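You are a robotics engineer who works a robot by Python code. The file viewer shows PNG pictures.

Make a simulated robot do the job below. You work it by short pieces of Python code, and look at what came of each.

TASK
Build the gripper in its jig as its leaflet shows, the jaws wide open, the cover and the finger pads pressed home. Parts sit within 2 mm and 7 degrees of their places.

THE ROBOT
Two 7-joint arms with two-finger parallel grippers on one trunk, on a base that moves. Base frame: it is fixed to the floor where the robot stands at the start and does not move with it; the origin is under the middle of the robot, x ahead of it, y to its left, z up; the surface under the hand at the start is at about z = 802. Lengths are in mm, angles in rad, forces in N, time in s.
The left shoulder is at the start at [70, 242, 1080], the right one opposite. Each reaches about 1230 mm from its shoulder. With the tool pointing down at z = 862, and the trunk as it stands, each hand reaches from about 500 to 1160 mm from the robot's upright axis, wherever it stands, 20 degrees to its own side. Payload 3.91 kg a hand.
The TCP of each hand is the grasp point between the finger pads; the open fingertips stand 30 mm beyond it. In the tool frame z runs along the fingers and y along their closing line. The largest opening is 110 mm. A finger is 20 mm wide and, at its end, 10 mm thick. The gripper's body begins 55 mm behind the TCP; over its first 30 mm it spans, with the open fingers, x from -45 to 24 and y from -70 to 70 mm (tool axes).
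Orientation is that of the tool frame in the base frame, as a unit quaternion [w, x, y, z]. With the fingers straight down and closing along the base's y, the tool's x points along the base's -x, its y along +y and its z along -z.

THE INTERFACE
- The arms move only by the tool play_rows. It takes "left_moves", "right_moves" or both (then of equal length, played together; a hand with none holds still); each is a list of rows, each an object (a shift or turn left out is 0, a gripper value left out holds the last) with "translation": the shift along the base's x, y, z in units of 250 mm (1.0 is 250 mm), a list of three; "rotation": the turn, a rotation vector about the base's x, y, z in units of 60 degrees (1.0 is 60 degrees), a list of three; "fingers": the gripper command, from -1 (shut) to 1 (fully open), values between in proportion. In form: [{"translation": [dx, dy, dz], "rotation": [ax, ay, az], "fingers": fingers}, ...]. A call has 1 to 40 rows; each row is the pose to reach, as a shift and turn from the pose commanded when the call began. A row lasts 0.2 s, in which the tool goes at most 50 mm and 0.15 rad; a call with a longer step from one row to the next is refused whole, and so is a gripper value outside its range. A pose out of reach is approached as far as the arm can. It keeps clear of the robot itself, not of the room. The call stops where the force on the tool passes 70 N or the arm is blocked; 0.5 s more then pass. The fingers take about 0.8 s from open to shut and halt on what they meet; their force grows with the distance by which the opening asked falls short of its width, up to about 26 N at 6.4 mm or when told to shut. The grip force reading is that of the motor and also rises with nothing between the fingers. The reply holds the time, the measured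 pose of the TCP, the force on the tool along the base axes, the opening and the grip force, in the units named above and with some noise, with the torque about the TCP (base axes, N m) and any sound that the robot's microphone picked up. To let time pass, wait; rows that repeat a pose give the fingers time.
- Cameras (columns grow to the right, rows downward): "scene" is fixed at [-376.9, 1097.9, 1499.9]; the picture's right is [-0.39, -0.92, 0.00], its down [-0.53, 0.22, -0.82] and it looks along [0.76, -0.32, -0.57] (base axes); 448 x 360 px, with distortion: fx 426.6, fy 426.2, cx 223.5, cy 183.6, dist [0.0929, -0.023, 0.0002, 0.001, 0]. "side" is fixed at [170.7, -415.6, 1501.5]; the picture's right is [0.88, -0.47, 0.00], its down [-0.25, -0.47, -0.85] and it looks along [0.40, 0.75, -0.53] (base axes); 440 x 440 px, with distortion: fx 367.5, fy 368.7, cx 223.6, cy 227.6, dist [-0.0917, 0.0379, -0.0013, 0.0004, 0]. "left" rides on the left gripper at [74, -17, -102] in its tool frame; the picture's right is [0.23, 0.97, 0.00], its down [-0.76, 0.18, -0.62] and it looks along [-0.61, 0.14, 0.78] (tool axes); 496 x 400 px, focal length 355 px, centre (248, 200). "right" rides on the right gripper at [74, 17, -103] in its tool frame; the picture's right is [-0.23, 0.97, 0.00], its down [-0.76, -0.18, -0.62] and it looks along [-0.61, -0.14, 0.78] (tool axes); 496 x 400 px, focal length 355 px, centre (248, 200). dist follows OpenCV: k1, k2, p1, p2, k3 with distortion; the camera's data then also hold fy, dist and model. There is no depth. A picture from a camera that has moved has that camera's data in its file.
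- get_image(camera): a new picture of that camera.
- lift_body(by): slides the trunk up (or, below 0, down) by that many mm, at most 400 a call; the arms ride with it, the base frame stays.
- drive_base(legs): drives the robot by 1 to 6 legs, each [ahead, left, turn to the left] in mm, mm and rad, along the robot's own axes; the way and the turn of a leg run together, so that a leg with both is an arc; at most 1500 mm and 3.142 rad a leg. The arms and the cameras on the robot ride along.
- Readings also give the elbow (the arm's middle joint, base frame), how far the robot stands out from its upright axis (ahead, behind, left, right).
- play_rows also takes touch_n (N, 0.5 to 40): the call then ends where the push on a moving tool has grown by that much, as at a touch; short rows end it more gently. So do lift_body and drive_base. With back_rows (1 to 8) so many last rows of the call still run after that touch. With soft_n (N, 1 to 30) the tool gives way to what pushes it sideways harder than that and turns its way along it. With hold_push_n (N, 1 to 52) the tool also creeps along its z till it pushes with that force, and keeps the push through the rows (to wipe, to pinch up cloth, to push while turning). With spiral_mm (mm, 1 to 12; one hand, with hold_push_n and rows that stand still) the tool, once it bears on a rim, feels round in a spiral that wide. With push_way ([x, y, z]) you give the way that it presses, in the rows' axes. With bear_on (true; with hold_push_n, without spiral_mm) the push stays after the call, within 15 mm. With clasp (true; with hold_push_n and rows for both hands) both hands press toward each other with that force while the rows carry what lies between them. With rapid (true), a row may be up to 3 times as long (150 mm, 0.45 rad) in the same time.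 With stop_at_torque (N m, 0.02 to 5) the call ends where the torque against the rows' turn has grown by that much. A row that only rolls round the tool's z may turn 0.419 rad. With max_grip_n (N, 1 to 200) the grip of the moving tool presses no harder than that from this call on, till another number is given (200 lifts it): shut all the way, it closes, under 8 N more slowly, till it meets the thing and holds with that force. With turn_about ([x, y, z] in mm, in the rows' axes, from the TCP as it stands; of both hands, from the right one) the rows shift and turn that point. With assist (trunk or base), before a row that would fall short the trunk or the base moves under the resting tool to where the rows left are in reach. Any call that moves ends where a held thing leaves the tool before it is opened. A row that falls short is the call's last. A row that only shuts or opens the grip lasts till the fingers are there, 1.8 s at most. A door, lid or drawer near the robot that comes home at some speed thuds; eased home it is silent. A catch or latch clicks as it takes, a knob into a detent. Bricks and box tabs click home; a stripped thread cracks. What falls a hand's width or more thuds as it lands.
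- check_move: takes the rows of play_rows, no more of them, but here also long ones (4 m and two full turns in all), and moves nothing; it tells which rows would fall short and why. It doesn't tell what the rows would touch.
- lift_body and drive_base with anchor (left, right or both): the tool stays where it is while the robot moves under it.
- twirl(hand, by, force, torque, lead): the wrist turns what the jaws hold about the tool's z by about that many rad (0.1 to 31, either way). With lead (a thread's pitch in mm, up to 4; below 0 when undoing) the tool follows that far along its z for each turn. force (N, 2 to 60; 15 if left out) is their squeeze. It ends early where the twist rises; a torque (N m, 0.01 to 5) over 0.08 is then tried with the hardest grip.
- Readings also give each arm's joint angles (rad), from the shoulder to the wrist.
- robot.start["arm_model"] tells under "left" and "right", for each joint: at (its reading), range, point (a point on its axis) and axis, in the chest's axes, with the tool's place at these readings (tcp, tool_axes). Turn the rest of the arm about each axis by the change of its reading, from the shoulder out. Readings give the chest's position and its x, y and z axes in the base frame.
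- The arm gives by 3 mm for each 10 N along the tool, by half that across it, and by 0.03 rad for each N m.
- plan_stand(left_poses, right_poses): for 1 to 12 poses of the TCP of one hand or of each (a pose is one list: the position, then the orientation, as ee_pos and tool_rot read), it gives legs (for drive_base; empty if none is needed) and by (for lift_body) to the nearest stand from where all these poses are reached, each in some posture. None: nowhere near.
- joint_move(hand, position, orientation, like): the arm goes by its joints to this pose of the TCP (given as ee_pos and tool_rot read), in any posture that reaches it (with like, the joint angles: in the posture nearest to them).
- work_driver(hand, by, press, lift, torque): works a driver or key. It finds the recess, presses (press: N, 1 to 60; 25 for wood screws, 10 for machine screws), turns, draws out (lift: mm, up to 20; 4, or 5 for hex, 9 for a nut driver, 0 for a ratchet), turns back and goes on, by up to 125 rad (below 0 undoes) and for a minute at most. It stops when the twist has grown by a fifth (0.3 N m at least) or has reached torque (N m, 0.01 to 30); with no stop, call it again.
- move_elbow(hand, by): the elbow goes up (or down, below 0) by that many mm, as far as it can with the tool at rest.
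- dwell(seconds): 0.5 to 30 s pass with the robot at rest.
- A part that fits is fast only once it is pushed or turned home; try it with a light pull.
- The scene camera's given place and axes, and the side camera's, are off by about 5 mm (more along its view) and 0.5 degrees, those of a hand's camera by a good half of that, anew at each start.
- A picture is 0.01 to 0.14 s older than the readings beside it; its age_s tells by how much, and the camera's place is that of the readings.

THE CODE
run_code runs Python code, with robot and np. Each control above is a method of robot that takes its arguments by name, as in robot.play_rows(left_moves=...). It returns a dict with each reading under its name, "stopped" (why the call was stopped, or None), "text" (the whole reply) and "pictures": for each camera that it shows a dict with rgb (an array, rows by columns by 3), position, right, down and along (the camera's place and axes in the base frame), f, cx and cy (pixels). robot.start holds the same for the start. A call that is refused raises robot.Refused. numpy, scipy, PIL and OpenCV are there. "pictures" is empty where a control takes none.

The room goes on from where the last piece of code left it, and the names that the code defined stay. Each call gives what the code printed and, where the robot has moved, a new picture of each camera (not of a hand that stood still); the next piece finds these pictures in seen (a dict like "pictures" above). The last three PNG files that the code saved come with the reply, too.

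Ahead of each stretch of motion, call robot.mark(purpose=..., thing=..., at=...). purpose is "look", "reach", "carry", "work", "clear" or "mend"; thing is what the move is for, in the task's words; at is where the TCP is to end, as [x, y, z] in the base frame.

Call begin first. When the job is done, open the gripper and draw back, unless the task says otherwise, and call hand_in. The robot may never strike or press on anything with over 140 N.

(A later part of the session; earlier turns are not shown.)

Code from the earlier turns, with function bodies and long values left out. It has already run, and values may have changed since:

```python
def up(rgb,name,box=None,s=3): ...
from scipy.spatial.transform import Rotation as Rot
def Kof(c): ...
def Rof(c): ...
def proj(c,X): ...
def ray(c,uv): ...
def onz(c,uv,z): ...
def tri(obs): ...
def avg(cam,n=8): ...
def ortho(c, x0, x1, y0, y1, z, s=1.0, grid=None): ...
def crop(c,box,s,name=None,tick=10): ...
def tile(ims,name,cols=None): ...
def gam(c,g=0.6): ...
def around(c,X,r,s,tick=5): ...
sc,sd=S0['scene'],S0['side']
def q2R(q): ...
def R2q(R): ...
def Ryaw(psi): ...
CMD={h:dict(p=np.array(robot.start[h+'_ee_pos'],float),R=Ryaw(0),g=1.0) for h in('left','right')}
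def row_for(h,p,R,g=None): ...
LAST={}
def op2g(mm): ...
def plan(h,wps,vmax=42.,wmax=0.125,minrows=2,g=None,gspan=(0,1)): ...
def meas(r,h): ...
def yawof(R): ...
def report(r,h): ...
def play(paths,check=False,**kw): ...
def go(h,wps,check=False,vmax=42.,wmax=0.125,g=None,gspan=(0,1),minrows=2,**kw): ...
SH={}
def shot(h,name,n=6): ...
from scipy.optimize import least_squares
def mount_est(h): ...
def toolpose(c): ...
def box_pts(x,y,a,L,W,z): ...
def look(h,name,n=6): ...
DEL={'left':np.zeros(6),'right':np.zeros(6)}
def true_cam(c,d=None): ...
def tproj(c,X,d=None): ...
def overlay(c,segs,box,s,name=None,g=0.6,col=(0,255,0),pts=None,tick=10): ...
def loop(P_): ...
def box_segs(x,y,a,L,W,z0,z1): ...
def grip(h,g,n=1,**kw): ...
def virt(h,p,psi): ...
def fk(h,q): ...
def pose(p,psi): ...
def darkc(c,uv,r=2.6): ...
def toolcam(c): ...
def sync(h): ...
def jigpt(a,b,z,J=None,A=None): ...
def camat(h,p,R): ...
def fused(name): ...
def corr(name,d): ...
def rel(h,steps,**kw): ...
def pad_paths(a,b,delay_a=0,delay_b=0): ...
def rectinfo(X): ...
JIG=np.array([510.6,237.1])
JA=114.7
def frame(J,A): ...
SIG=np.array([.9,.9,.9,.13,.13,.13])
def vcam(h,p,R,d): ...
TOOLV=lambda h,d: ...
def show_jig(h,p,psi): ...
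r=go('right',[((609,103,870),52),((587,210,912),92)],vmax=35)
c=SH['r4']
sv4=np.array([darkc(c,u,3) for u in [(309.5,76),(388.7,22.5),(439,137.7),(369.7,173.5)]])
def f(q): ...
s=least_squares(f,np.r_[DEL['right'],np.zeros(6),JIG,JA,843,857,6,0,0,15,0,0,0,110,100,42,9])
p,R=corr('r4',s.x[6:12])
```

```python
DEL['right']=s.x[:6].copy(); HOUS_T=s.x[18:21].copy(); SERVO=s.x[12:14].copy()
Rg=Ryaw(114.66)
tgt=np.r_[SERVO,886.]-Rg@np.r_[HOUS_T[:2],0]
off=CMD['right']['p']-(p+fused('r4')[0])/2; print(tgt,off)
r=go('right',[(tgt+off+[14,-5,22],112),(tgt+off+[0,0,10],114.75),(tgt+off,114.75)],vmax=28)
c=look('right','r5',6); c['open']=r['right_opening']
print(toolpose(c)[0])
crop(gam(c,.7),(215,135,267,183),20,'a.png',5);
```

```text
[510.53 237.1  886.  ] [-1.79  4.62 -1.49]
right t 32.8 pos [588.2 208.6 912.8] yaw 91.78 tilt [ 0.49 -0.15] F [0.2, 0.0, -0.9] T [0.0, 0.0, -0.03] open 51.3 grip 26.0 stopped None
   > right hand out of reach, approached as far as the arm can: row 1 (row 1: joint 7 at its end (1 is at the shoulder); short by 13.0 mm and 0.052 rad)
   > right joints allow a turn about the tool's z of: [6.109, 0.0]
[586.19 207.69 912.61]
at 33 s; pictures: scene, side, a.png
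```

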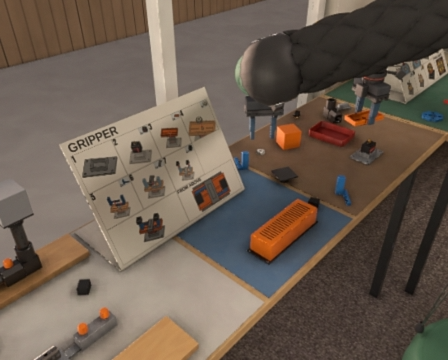

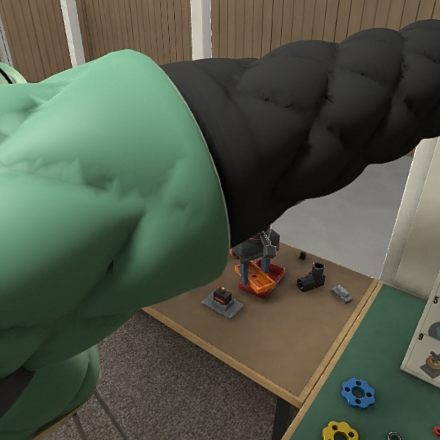

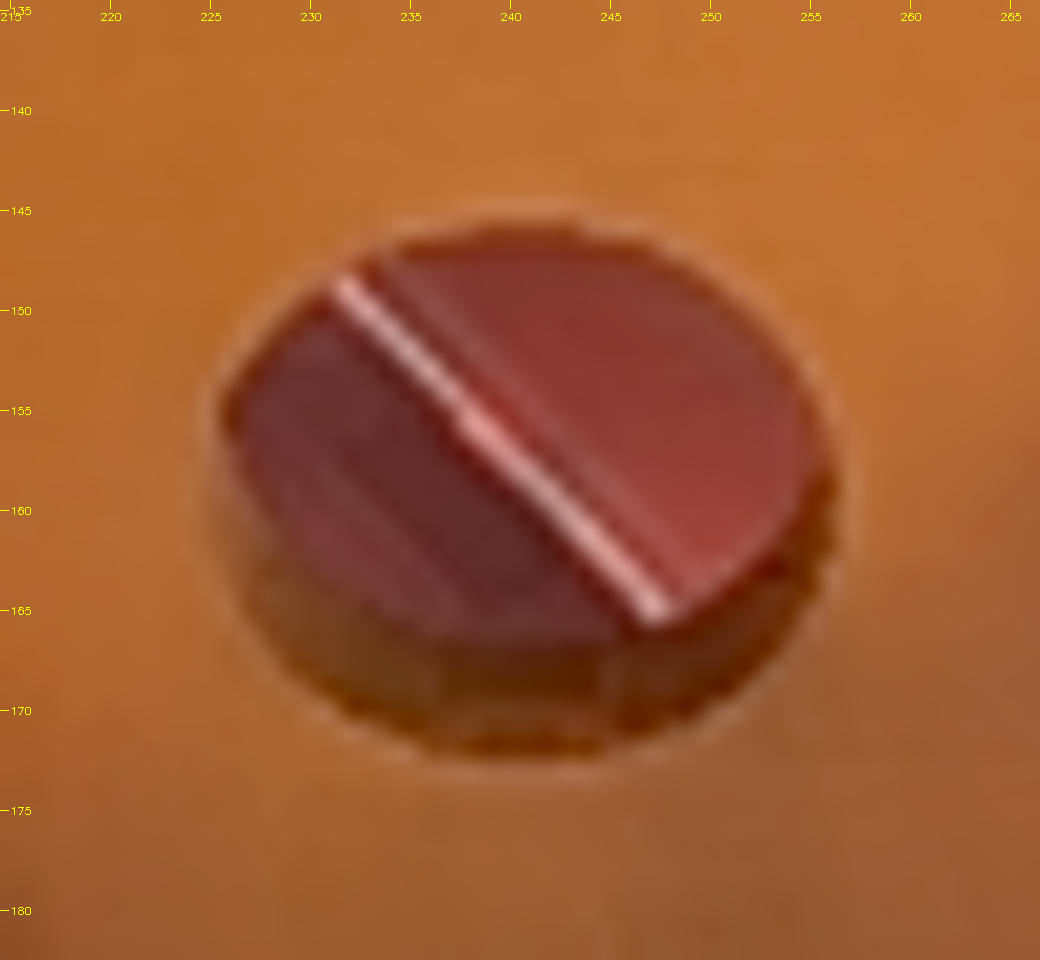

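```python
print(LAST['r']['right_joint angles'],LAST['r']['right_elbow'])
CMD['right']['p']=np.array([587.5,208.,912.6]); CMD['right']['R']=Ryaw(91.8)
psi=114.66-180+0.09
tgt=np.r_[SERVO,886.]-Ryaw(psi)@np.r_[HOUS_T[:2],0]
W=[((550,222,914),20),(tgt+[5,-2,22],psi+6),(tgt+[0,0,10],psi),(tgt,psi)]
pth=plan('right',W,vmax=28,wmax=.14); print(len(pth))
play({'right':pth},check=True)
```

```text
[1.719, -0.094, -2.302, 1.73, -1.541, 0.817, -2.979] [607.0, -166.4, 1449.1]
22
every row is in reach
at 33 s; pictures: scene, side
```

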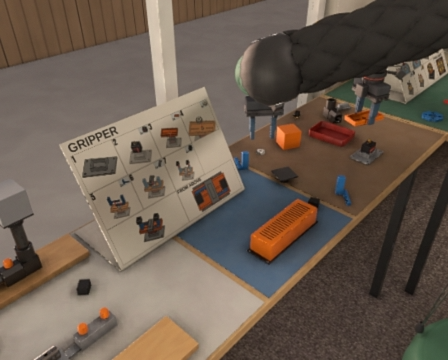

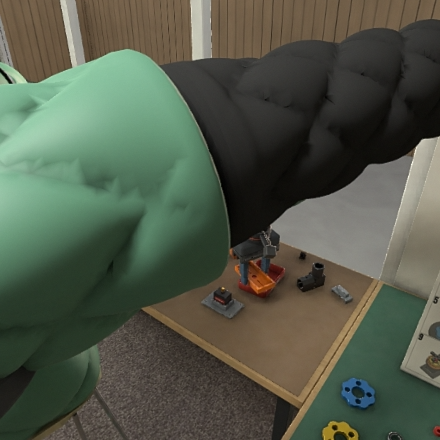

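```python
_play=play
def play(paths,check=False,**kw):
    if check: return _play(paths,True)
    args={h+'_moves':[row_for(h,*x) for x in pth] for h,pth in paths.items()}
    far=any(np.linalg.norm(pth[-1][0]-CMD[h]['p'])>40 or Rot.from_matrix(pth[-1][1]@CMD[h]['R'].T).magnitude()>.1 for h,pth in paths.items())
    if far:
        t=robot.check_move(**args)['text']
        if 'every row is in reach' not in t: raise RuntimeError(t)
    return _play(paths,False,**kw)
r=play({'right':pth})
c=look('right','r5',6); c['open']=r['right_opening']
print(toolpose(c)[0],r['right_joint angles'],r['right_elbow'])
crop(gam(c,.7),(215,135,267,183),20,'a.png',5);
```

```text
right t 38.2 pos [510.7 237.6 886.8] yaw -65.25 tilt [-0.41 -0.01] F [0.0, -0.2, -0.5] T [0.04, 0.01, 0.01] open 51.3 grip 26.2 stopped None
   > right joints allow a turn about the tool's z of: [3.142, -2.793]
[509.65 237.45 886.02] [1.592, -0.106, -2.217, 1.78, -1.703, 0.93, -0.082] [604.9, -157.6, 1385.5]
at 38 s; pictures: scene, right, side, a.png
```

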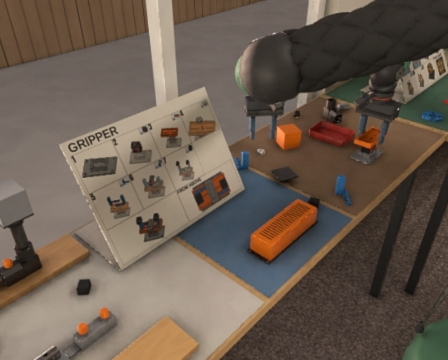

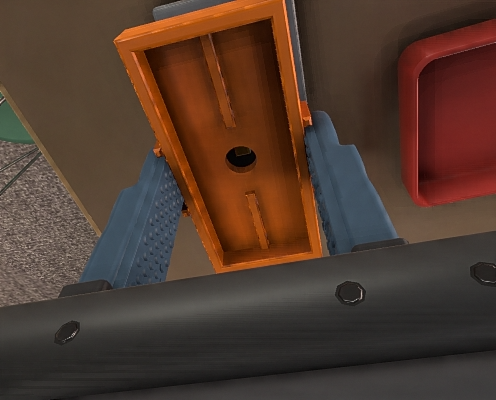

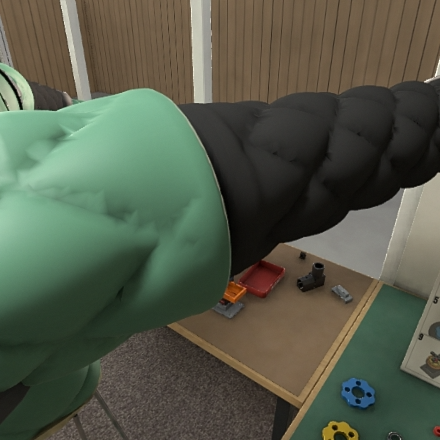

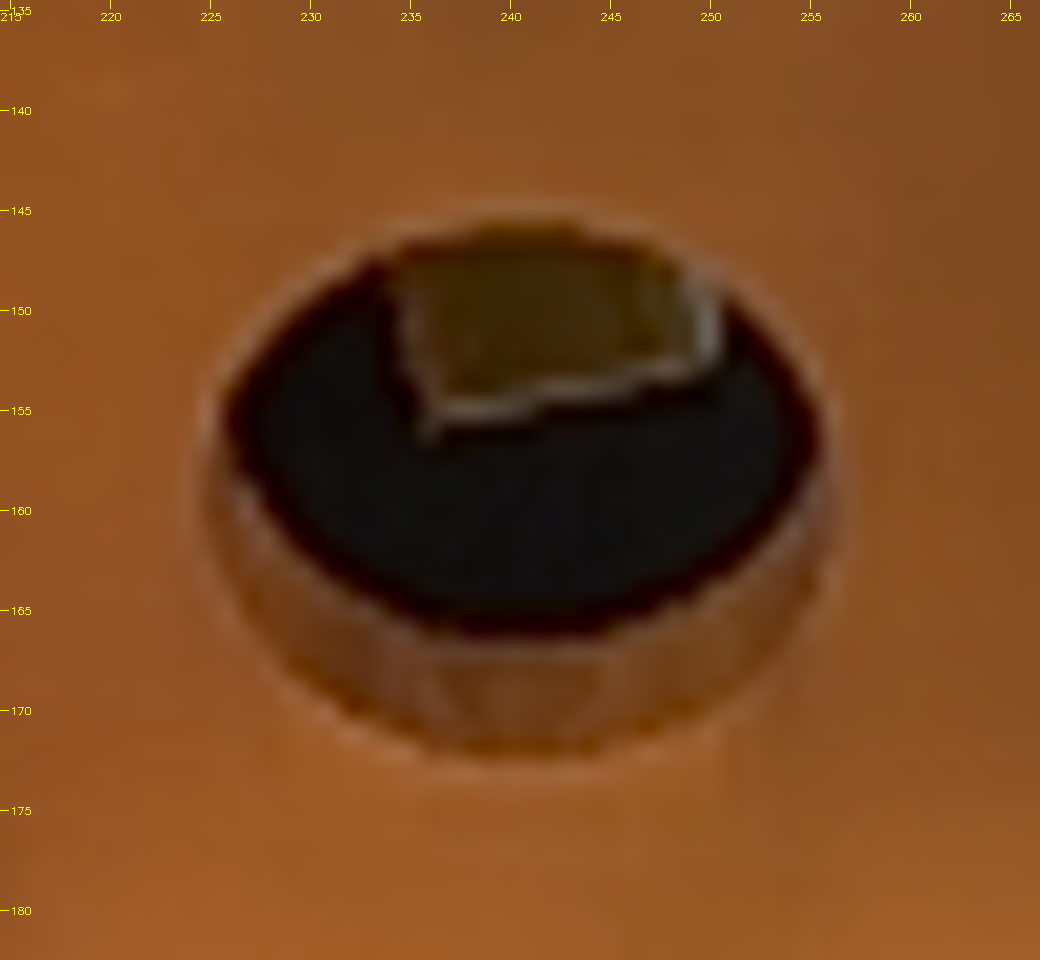

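```python
ct=TOOLV('right',DEL['right'])
for z in (28,29.2,30.5):
    X=onz(ct,[(235.3,156.3),(250.7,153)],z+.5); print(z,X.ravel(),'shaft centre in tool',X.mean(0)[:2]+[3.2,0],'hole',HOUS_T[:2])
c=SH['r5']
tile([crop(gam(c,.7),(135,0,225,50),8,tick=5),crop(gam(c,.7),(270,0,330,110),8,tick=5)],'a.png')
c4=camat('right',*corr('r4',s.x[6:12]))
def tojig(X):
    X=np.atleast_2d(X); A=np.radians(JA); d=X[:,:2]-JIG
    return np.c_[d@[np.cos(A),np.sin(A)],d@[-np.sin(A),np.cos(A)],X[:,2]]
print(tojig(onz(c4,[(310,56),(380,8.5)],802)))
print(tojig(onz(c4,[(402.5,14),(450,131),(440,145),(378,177.5),(305,95)],806)))
```

```text
28 [-2.23 -2.77 28.5  -2.13  3.91 28.5 ] shaft centre in tool [1.02 0.57] hole [-0.67  0.04]
29.2 [-2.94 -2.98 29.7  -2.83  3.75 29.7 ] shaft centre in tool [0.32 0.39] hole [-0.67  0.04]
30.5 [-3.69 -3.21 31.   -3.59  3.59 31.  ] shaft centre in tool [-0.44  0.19] hole [-0.67  0.04]
[[-50.38 -18.49 802.  ]
 [-49.88  24.02 802.  ]]
[[-41.81  31.96 806.  ]
 [ 42.7   31.85 806.  ]
 [ 49.32  23.35 806.  ]
 [ 49.97 -20.77 806.  ]
 [-33.54 -32.18 806.  ]]
at 38 s; pictures: a.png
```

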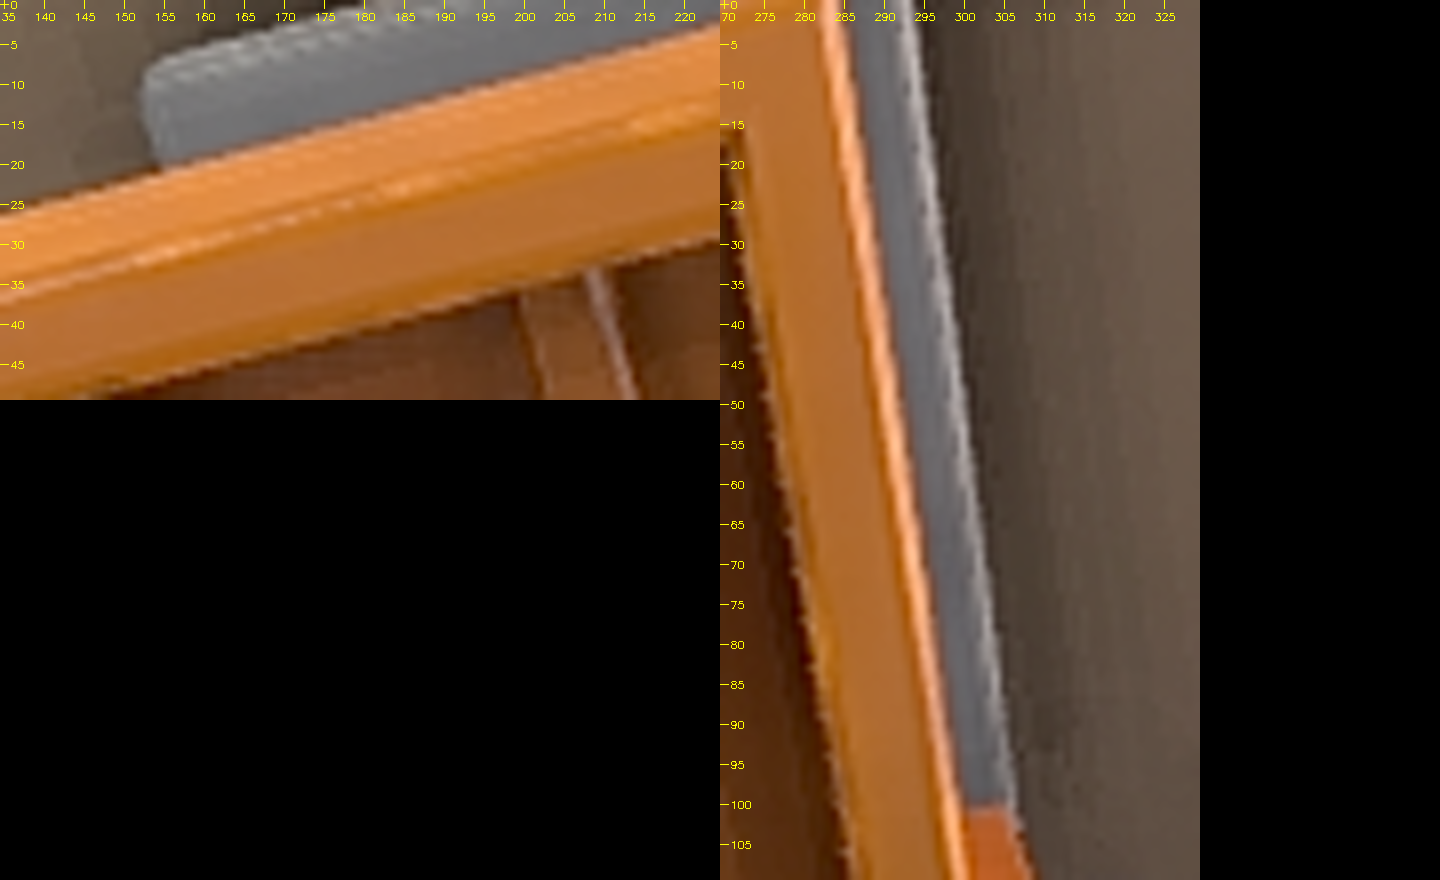

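```python
p,R=fused('r5'); print(p,yawof(R),np.degrees(R[:2,2]))
def f(q):
    pp=p+q[:3]; RR=Rot.from_rotvec(np.radians(q[3:6])).as_matrix()@R
    cc=camat('right',pp,RR)
    sh=tojig(onz(cc,[(235.3,156.3),(250.7,153)],856.7)); S=tojig(np.r_[SERVO,0])[0]
    ne=tojig(onz(cc,[(157,6.5),(178,0)],802.3)); le=tojig(onz(cc,[(152.3,13),(154.3,20)],803.5)); re=tojig(onz(cc,[(293.3,0),(306.3,99)],804))
    return np.r_[(sh[:,0]-(S[0]-3.2))/.3,(sh[:,1].mean()-S[1])/.25,(ne[:,0]-50)/.4,(le[:,1]-32)/.6,(re[:,1]+32)/.4,q/SIG/[2,2,1.2,1.5,1.5,1]]
s5=least_squares(f,np.zeros(6)); print(s5.x,s5.fun)
pp=p+s5.x[:3]; RR=Rot.from_rotvec(np.radians(s5.x[3:6])).as_matrix()@R
col=pp+RR@np.r_[HOUS_T[:2],36.4]; print(col,col[:2]-SERVO,yawof(RR))
```

```text
[510.18 237.53 886.41] -65.2691030128293 [-0.44 -0.1 ]
[ 0.33 -1.88 -2.53 -0.19 -0.03  0.06] [-1.04 -0.57  0.17  0.76  1.61 -0.57 -0.19 -0.01  0.19  0.19 -1.05 -2.34 -0.97 -0.17  0.43]
[510.57 234.87 847.49] [ 0.36 -2.82] -65.21258360504697
at 38 s; pictures: none, as the robot has not moved
```

```python
dx,dy,da=-0.26,1.75,0
r=rel('right',[(dx,dy,-z,da) for z in (1,2.5,4,5.5,7,9,11,13,14.5,16,17.5,19,20.5)],touch_n=6)
c=look('right','r6',6); c['open']=r['right_opening']
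print(toolpose(c)[0])
tile([crop(gam(c,.7),(215,135,267,195),12,tick=5),crop(gam(c,.7),(135,0,330,110),5)],'a.png');
```

```text
right t 41.0 pos [511.  239.6 874.1] yaw -65.25 tilt [-0.41 -0.01] F [0.0, 0.7, 0.8] T [0.01, -0.05, 0.0] open 51.3 grip 25.7 stopped stopped in row 11 (right hand): the force on the tool changed by as much as was asked; the commanded pose now lies on the row's line, as far along as the tool got
   > right joints allow a turn about the tool's z of: [3.142, -2.793]
   > stopped in row 11 (right hand): the force on the tool changed by as much as was asked; the commanded pose now lies on the row's line, as far along as the tool got
[509.89 239.44 873.85]
at 41 s; pictures: scene, right, side, a.png
```

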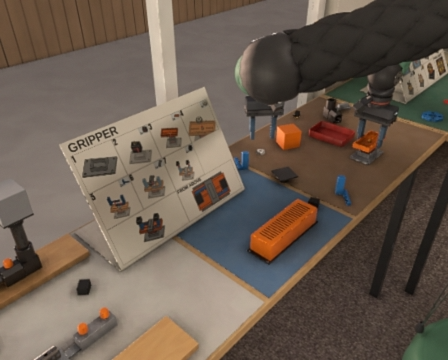

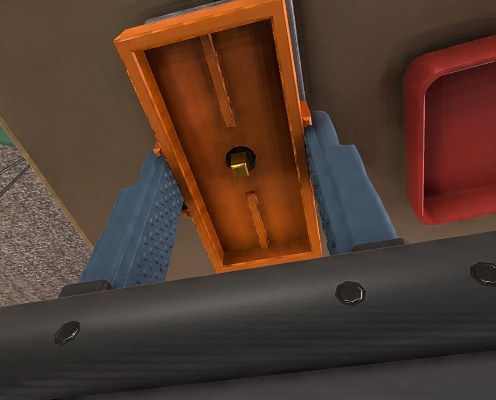

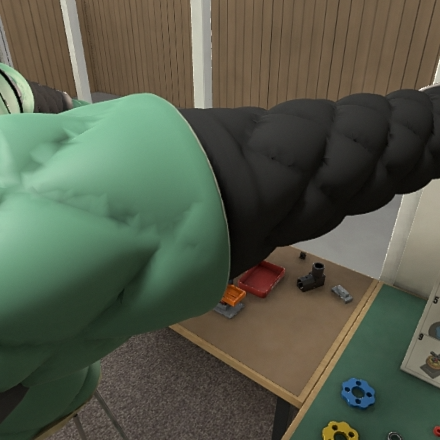

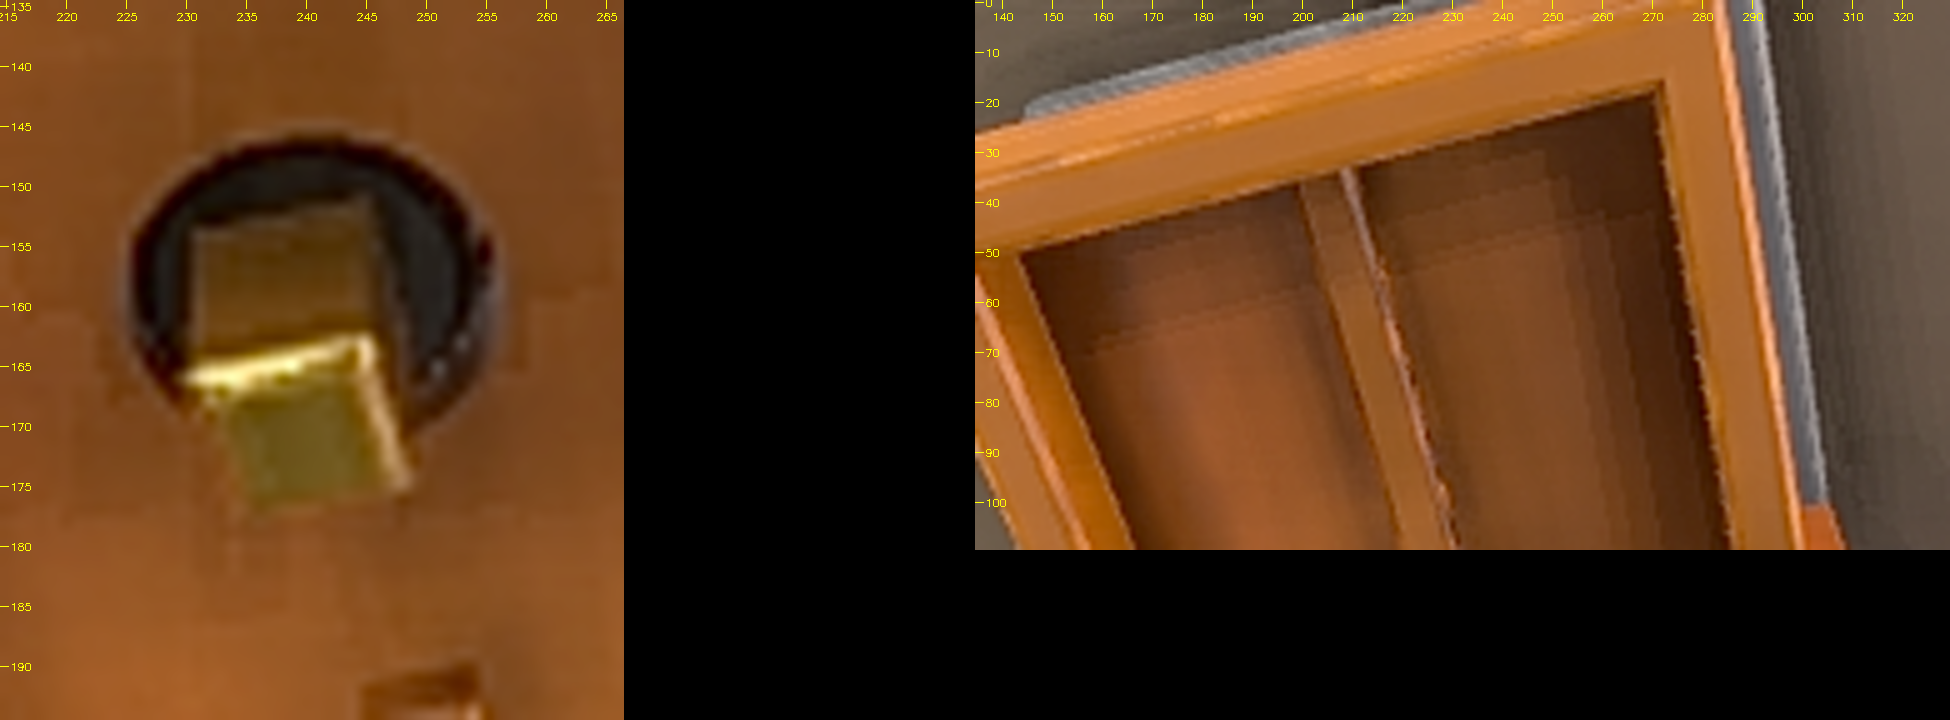

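```python
for z in (12,14,16): print('shaft top',z,onz(ct,[(230,165.5),(246,162.5),(249,175.3),(234.5,178)],z).mean(0))
for z in (22,24,26): print('shaft base near edge',z,onz(ct,[(230.3,153.7),(245.3,151)],z).mean(0))
print('hole bottom far edge',[ (z,onz(ct,[(240.7,166.6)],z)[0]) for z in (25,26,27)],'top far edge',onz(ct,[(240.7,172.6),(240.7,145.5)],22.5))
c=look('left','l10',6); c['open']=49.8
cl=camat('left',*fused('l10'))
cl['rgb']=c['rgb']
tile([ortho(cl,630,680,512,562,811,14,10),crop(c,(222,65,290,133),10,tick=5)],'a.png')
print(fused('l9')[0],fused('l10')[0],CMD['left']['p'])
```

```text
shaft top 12 [ 1.    0.32 12.  ]
shaft top 14 [-0.28 -0.03 14.  ]
shaft top 16 [-1.56 -0.39 16.  ]
shaft base near edge 22 [ 3.1 -0.2 22. ]
shaft base near edge 24 [ 1.96 -0.54 24.  ]
shaft base near edge 26 [ 0.82 -0.87 26.  ]
hole bottom far edge [(25, array([-5.55, -1.18, 25.  ])), (26, array([-6.18, -1.35, 26.  ])), (27, array([-6.81, -1.52, 27.  ]))] top far edge [[-6.86 -1.46 22.5 ]
 [ 5.57  1.59 22.5 ]]
[649.52 537.23 889.17] [650.63 536.75 888.96] [650. 537. 890.]
at 41 s; pictures: a.png
```

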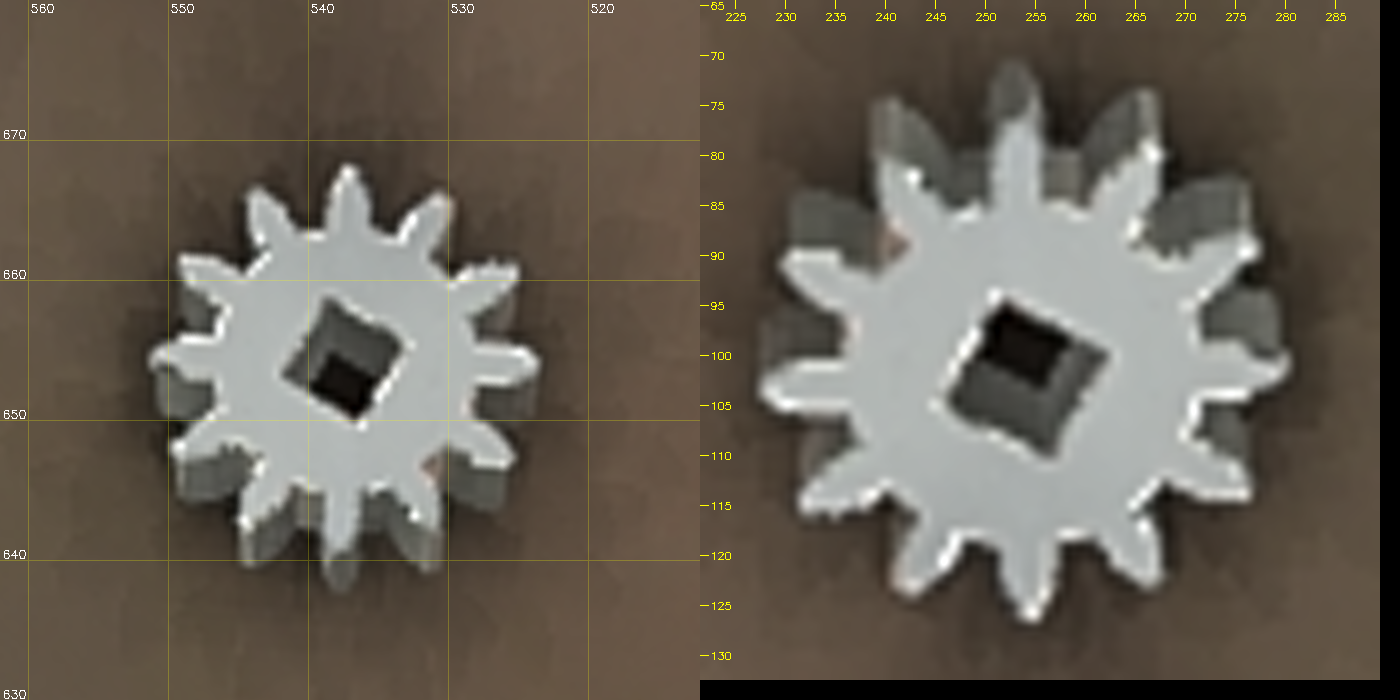

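```python
c0=camat('right',*fused('r0')); 
for z in (812,816,820,824):
    print(z,'plate',rectinfo(onz(c0,[(315.5,39.5),(369.5,30),(369.5,53),(317.5,63)],z)),'handle',rectinfo(onz(c0,[(326.5,48),(362.5,40.5),(363,52),(328,58.7)],z)))
cl=camat('left',*fused('l10'))
tips=np.array([(253,76.5),(266.7,78.3),(277.5,88.3),(280.5,100.7),(276.5,114),(267,123.3),(254.7,126.7),(241.5,124),(231.3,115.3),(227.3,103.3),(229.3,90),(239.5,80.3)])
def gearfit(cam,tips,z):
    X=onz(cam,tips,z); m=X.mean(0); a=np.arctan2(X[:,1]-m[1],X[:,0]-m[0])
    return m,np.linalg.norm(X-m,axis=1).mean(),np.degrees(np.angle(np.exp(12j*a).mean())/12)
print(gearfit(cl,tips,810)); X=onz(cl,[(251.8,94),(262.5,100),(256.8,110.7),(245.7,104.7)],810); print(rectinfo(X))
print(onz(cl,[(253,70.3),(266.3,73),(239.5,74)],802),onz(cl,[(253,76.5),(266.7,78.3),(239.5,80.3)],810))
```

```text
812 plate (array([816.6 , 109.41, 812.  ]), [60.37, 25.4, 60.43, 26.79], -1.16, 87.22) handle (array([820.77, 111.57, 812.  ]), [40.88, 12.99, 40.46, 12.5], 1.8, 88.16)
816 plate (array([815.33, 108.67, 816.  ]), [59.81, 25.16, 59.87, 26.55], -1.16, 87.22) handle (array([819.46, 110.81, 816.  ]), [40.5, 12.87, 40.08, 12.38], 1.8, 88.16)
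820 plate (array([814.06, 107.94, 820.  ]), [59.25, 24.93, 59.31, 26.3], -1.16, 87.22) handle (array([818.15, 110.05, 820.  ]), [40.12, 12.75, 39.71, 12.27], 1.8, 88.16)
824 plate (array([812.79, 107.2 , 824.  ]), [58.69, 24.69, 58.75, 26.05], -1.16, 87.22) handle (array([816.84, 109.29, 824.  ]), [39.74, 12.63, 39.33, 12.15], 1.8, 88.16)
(array([654.59, 537.3 , 810.  ]), np.float64(14.084756927312108), np.float64(-1.3419106081717347))
(array([654.67, 537.54, 810.  ]), [6.52, 6.65, 6.84, 6.67], -30.88, 56.61)
[[640.5  537.77 802.  ]
 [642.33 544.65 802.  ]
 [641.97 530.6  802.  ]] [[640.96 537.64 810.  ]
 [642.31 544.52 810.  ]
 [642.46 530.7  810.  ]]
at 41 s; pictures: none, as the robot has not moved
```

```python
c0['rgb']=SH['r0']['rgb']
tile([ortho(gam(c0,.6),740,880,50,230,802,4,20),crop(gam(c0,.6),(300,0,470,80),5)],'a.png')
print(tri([(sc,[331.3,99.5]),(sd,[318.3,266]),(c0,[434,14])]))
```

```text
(array([792.15, 184.73, 864.14]), [array([0.5, 0.8]), array([-0.8, -1.3]), array([-3. ,  3.6])])
at 41 s; pictures: a.png
```

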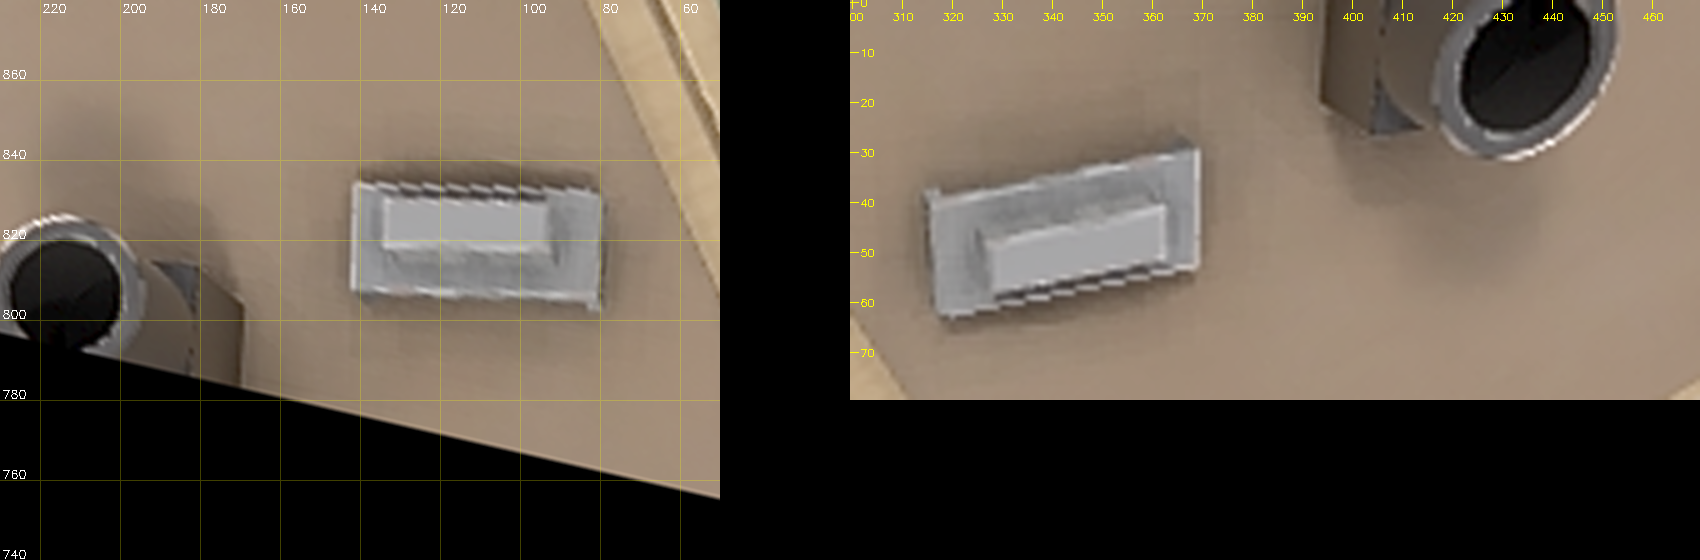

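```python
robot.mark(purpose='clear',thing='housing',at=[510,239,925])
r=rel('right',[(0,0,-1.5,0,-1)]+[(0,0,-1.5,0,op2g(70))]*2)
c=look('right','r7',4); c['open']=r['right_opening']
crop(gam(c,.8),(100,0,380,280),5,'b.png');
pr=plan('right',[((512,239,912),-64),((660,175,935),-35),((812,109,897),-2.5)],g=op2g(58),gspan=(.3,1))
offl=CMD['left']['p']-(fused('l9')[0]+fused('l10')[0])/2; print(offl)
tl=np.array([654.6,537.35,835.3])+offl
pl=plan('left',[(tl+[0,0,20],-16.2),(tl,-16.1)],vmax=18,g=op2g(42))
paths=pad_paths(('left',pl),('right',pr),len(pr)-len(pl),0)
robot.mark(purpose='reach',thing='pinion',at=[654.6,537.4,835.3])
r=play(paths)
c=look('right','r8',6); c['open']=r['right_opening']
c=look('left','l11',6); c['open']=r['left_opening']
print(toolpose(c)[0])
crop(gam(c,.8),(185,90,335,200),9,'a.png',5);
```

```text
right t 42.5 pos [509.5 240.1 871.6] yaw -65.66 tilt [-0.54 -0.2 ] F [-0.4, -0.1, -0.3] T [0.01, -0.02, 0.01] open 70.4 grip 0.1 stopped None
   > right joints allow a turn about the tool's z of: [3.142, -2.793]
[-0.07  0.01  0.93]
left t 46.0 pos [654.3 537.4 835.6] yaw -16.44 tilt [-0.18  0.37] F [0.4, -0.6, -0.6] T [-0.01, 0.02, -0.01] open 42.2 grip 0.0 stopped None
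   > left joints allow a turn about the tool's z of: [3.142, -2.793]
   > right joints allow a turn about the tool's z of: [5.061, -1.047]
right t 46.0 pos [811.4 106.7 896.5] yaw -2.75 tilt [ 0.11 -0.  ] F [-0.1, 1.1, -0.7] T [-0.01, -0.01, -0.03] open 58.4 grip 0.1 stopped None
   > left joints allow a turn about the tool's z of: [3.142, -2.793]
   > right joints allow a turn about the tool's z of: [5.061, -1.047]
[653.56 537.38 834.55]
at 46 s; pictures: scene, right, left, side, b.png, a.png
```

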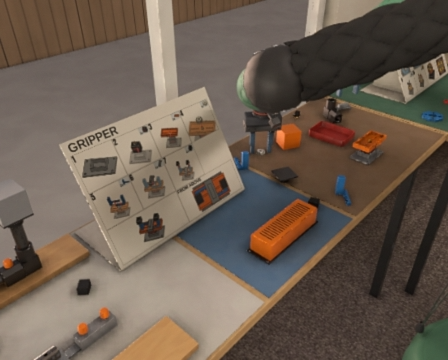

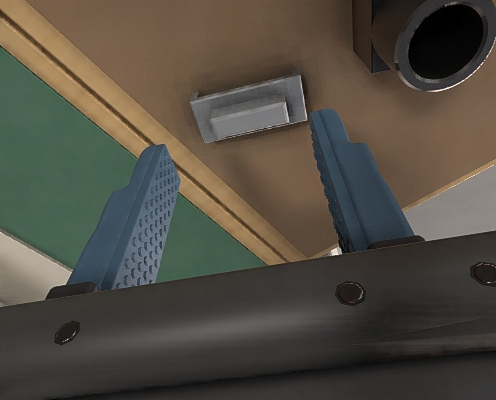

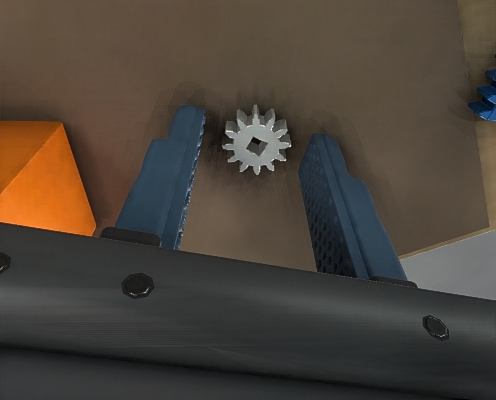

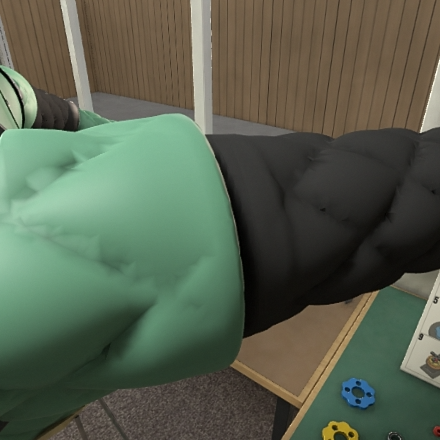

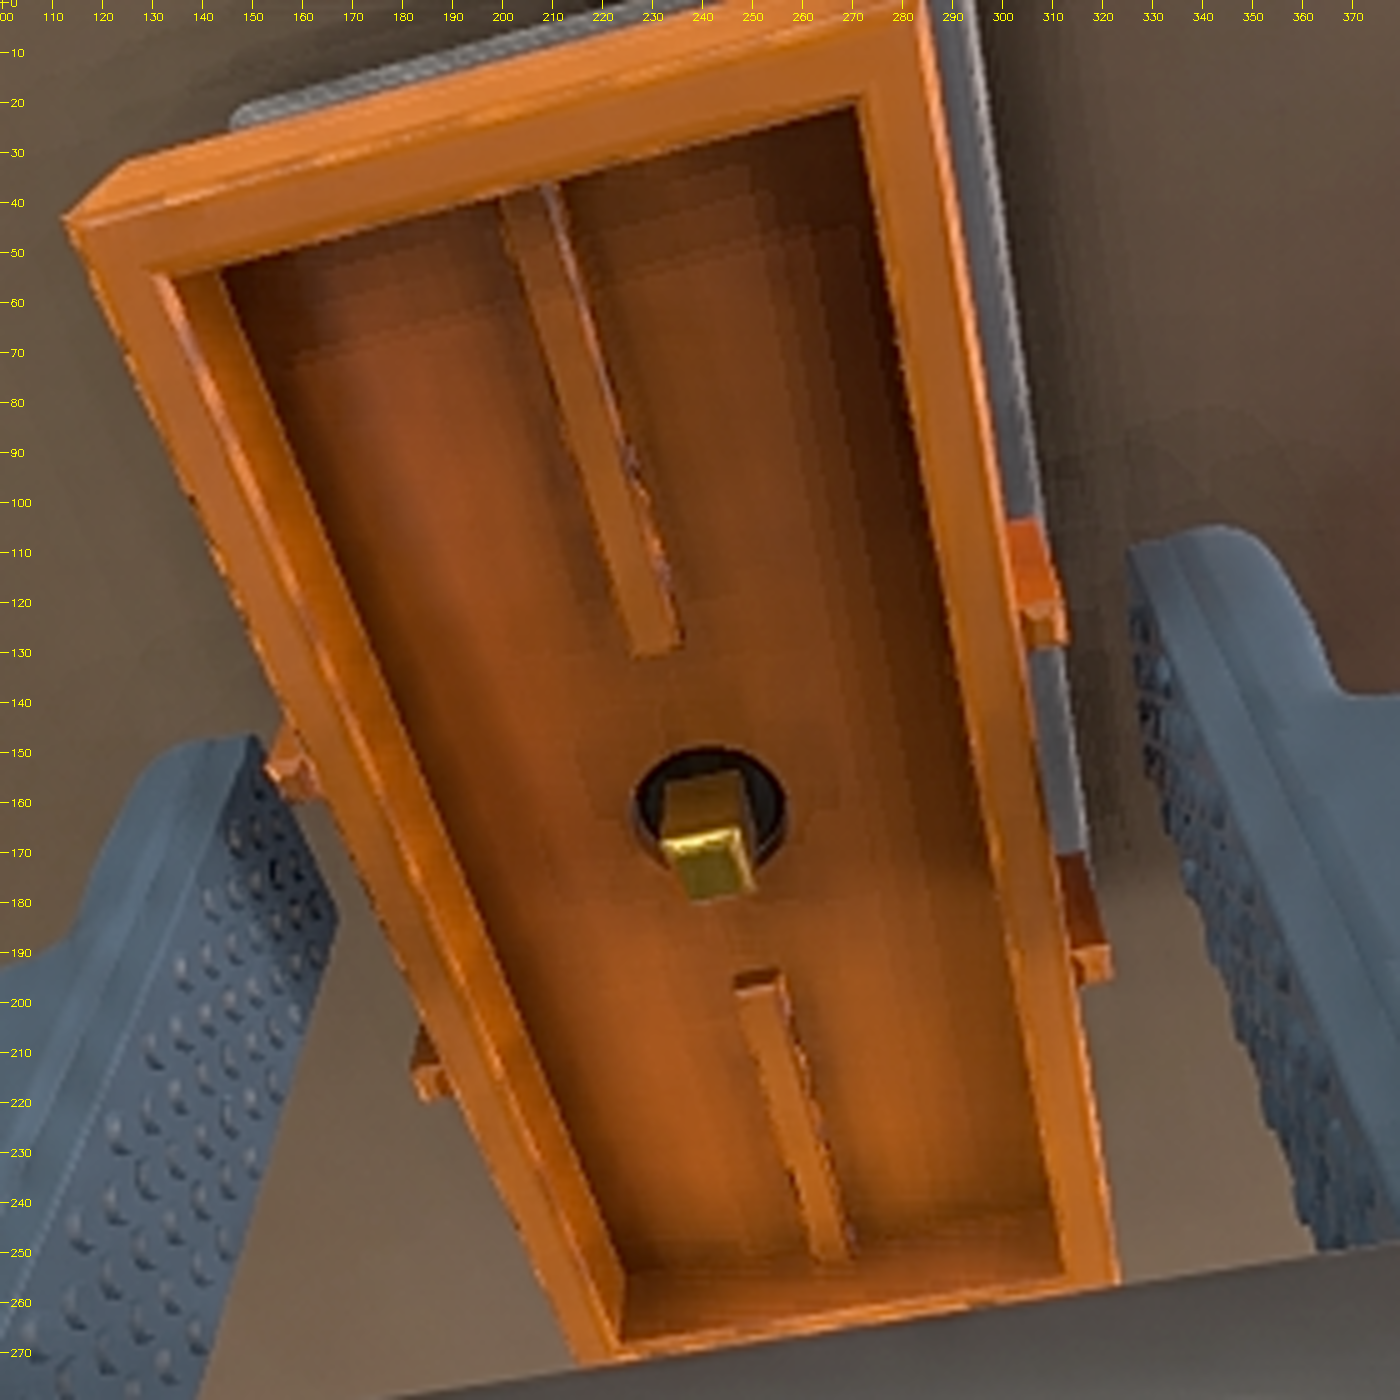

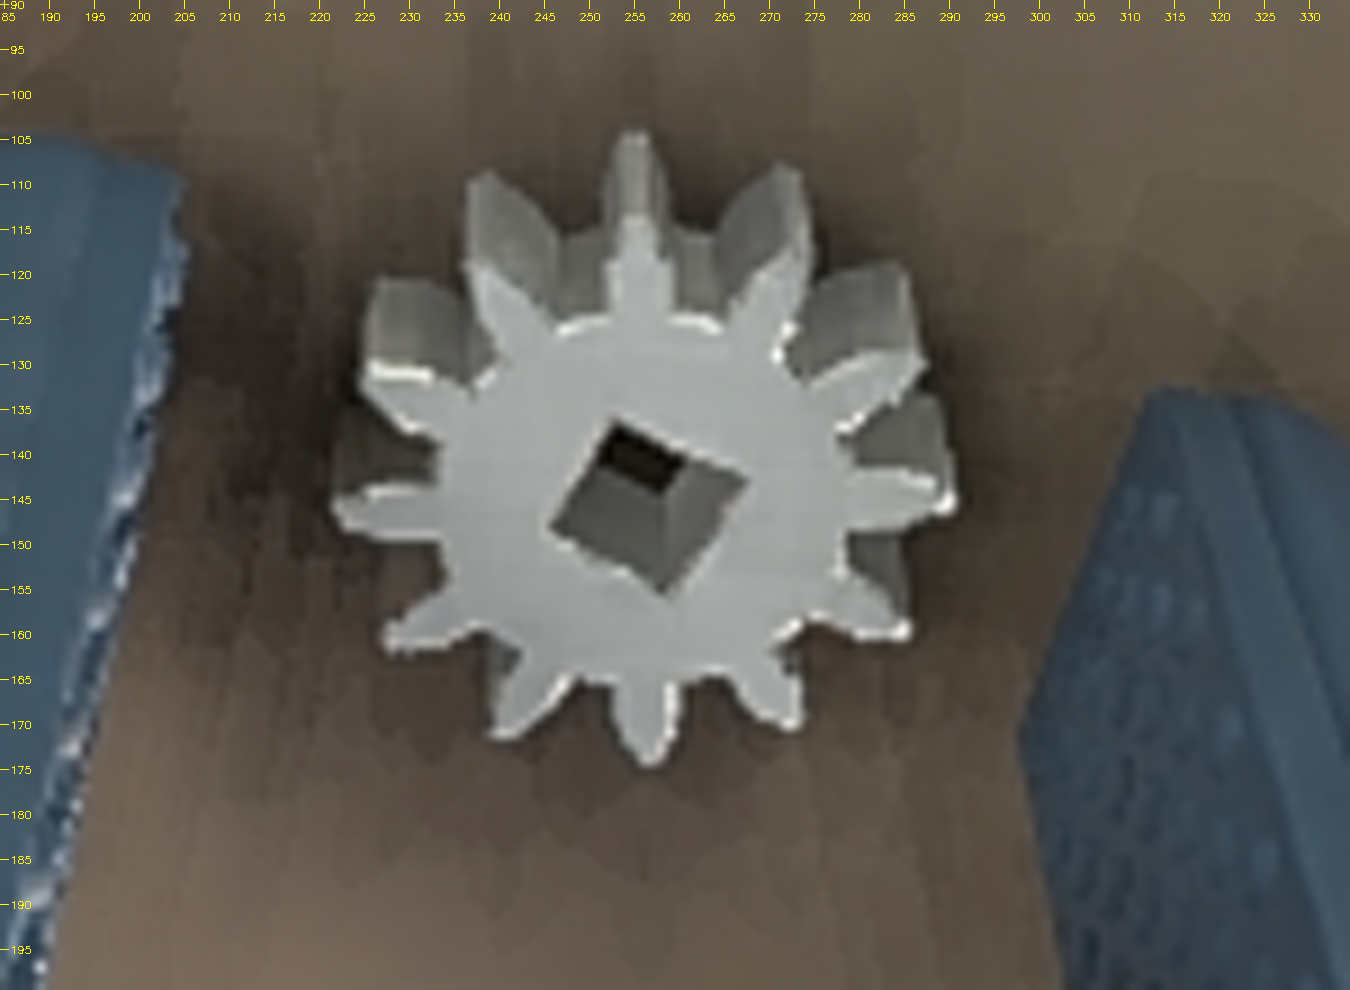

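```python
ctl=TOOLV('left',DEL['left'])
tips=np.array([(255,113.3),(274,117.3),(287.5,129.7),(290.7,145),(285.5,160),(273.3,170.7),(256.7,174.8),(239.3,171.7),(227,161),(221.3,146),(224.3,131),(236.5,118)])
for z in (24,25,26,27): print(gearfit(ctl,tips,z))
print(rectinfo(onz(ctl,[(252.7,135.7),(267.8,142.7),(258.3,156),(245.3,147.8)],25.5)))
for z in (32,33,34): print(onz(ctl,[(255,104),(272.5,107.5),(238,108.7)],z).ravel())
print(onz(ctl,tips[[0,1,11]],25.5).ravel())
print('finger corners',onz(ctl,[(205,109),(311.5,132.7),(297.5,171.5)],29))
```

```text
(array([ 1.04,  0.46, 24.  ]), np.float64(13.940211901397175), np.float64(-14.835274119133755))
(array([ 0.48,  0.61, 25.  ]), np.float64(14.052844405961856), np.float64(-14.835274119133755))
(array([-0.08,  0.77, 26.  ]), np.float64(14.165476910526536), np.float64(-14.835274119133755))
(array([-0.64,  0.92, 27.  ]), np.float64(14.278109415091214), np.float64(-14.835274119133755))
(array([ 0.28,  0.71, 25.5 ]), [6.82, 7.22, 6.57, 6.22], -163.68, 108.22)
[14.6  -3.19 32.   14.78  3.86 32.   11.16 -9.24 32.  ]
[14.18 -3.07 33.   14.36  4.03 33.   10.71 -9.17 33.  ]
[13.76 -2.96 34.   13.94  4.2  34.   10.26 -9.1  34.  ]
[13.74 -3.06 25.5  13.82  4.38 25.5  10.24 -9.46 25.5 ]
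finger corners [[  9.44 -21.81  29.  ]
 [  9.29  21.56  29.  ]
 [ -9.96  21.98  29.  ]]
at 46 s; pictures: none, as the robot has not moved
```

```python
r=rel('left',[(0,0,0,0,-1)])
c=look('left','l12',3); c['open']=r['left_opening']
assert 24<r['left_opening']<29
robot.mark(purpose='carry',thing='pinion',at=[510.2,237.7,882])
psi=39.55
r=go('left',[((652,533,875),-15),((585,395,940),12),((512,242,938),psi-.5),((510.4,237.9,930),psi)],vmax=40)
c=look('left','l13',6); c['open']=r['left_opening']
print(toolpose(c)[0],r['left_joint angles'],r['left_elbow'])
crop(gam(c,.8),(130,10,390,200),6,'a.png',10);
crop(gam(c,.8),(215,60,300,180),11,'b.png',5);
```

```text
left t 47.0 pos [654.  537.2 835.6] yaw -16.55 tilt [-0.21  0.15] F [-1.1, 1.4, -0.1] T [0.01, -0.01, 0.03] open 26.2 grip 26.1 stopped None
   > left joints allow a turn about the tool's z of: [3.142, -2.793]
left t 49.9 pos [509.4 237.8 930.7] yaw 39.16 tilt [-0.62  0.02] F [0.7, -0.3, -0.1] T [0.01, -0.01, -0.03] open 26.2 grip 25.9 stopped None
   > left joints allow a turn about the tool's z of: [5.061, -1.571]
[509.   236.6  928.49] [0.654, 1.005, -1.152, 2.272, 0.977, -1.569, 1.848] [275.6, 680.2, 1147.9]
at 50 s; pictures: scene, left, side, a.png, b.png
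```

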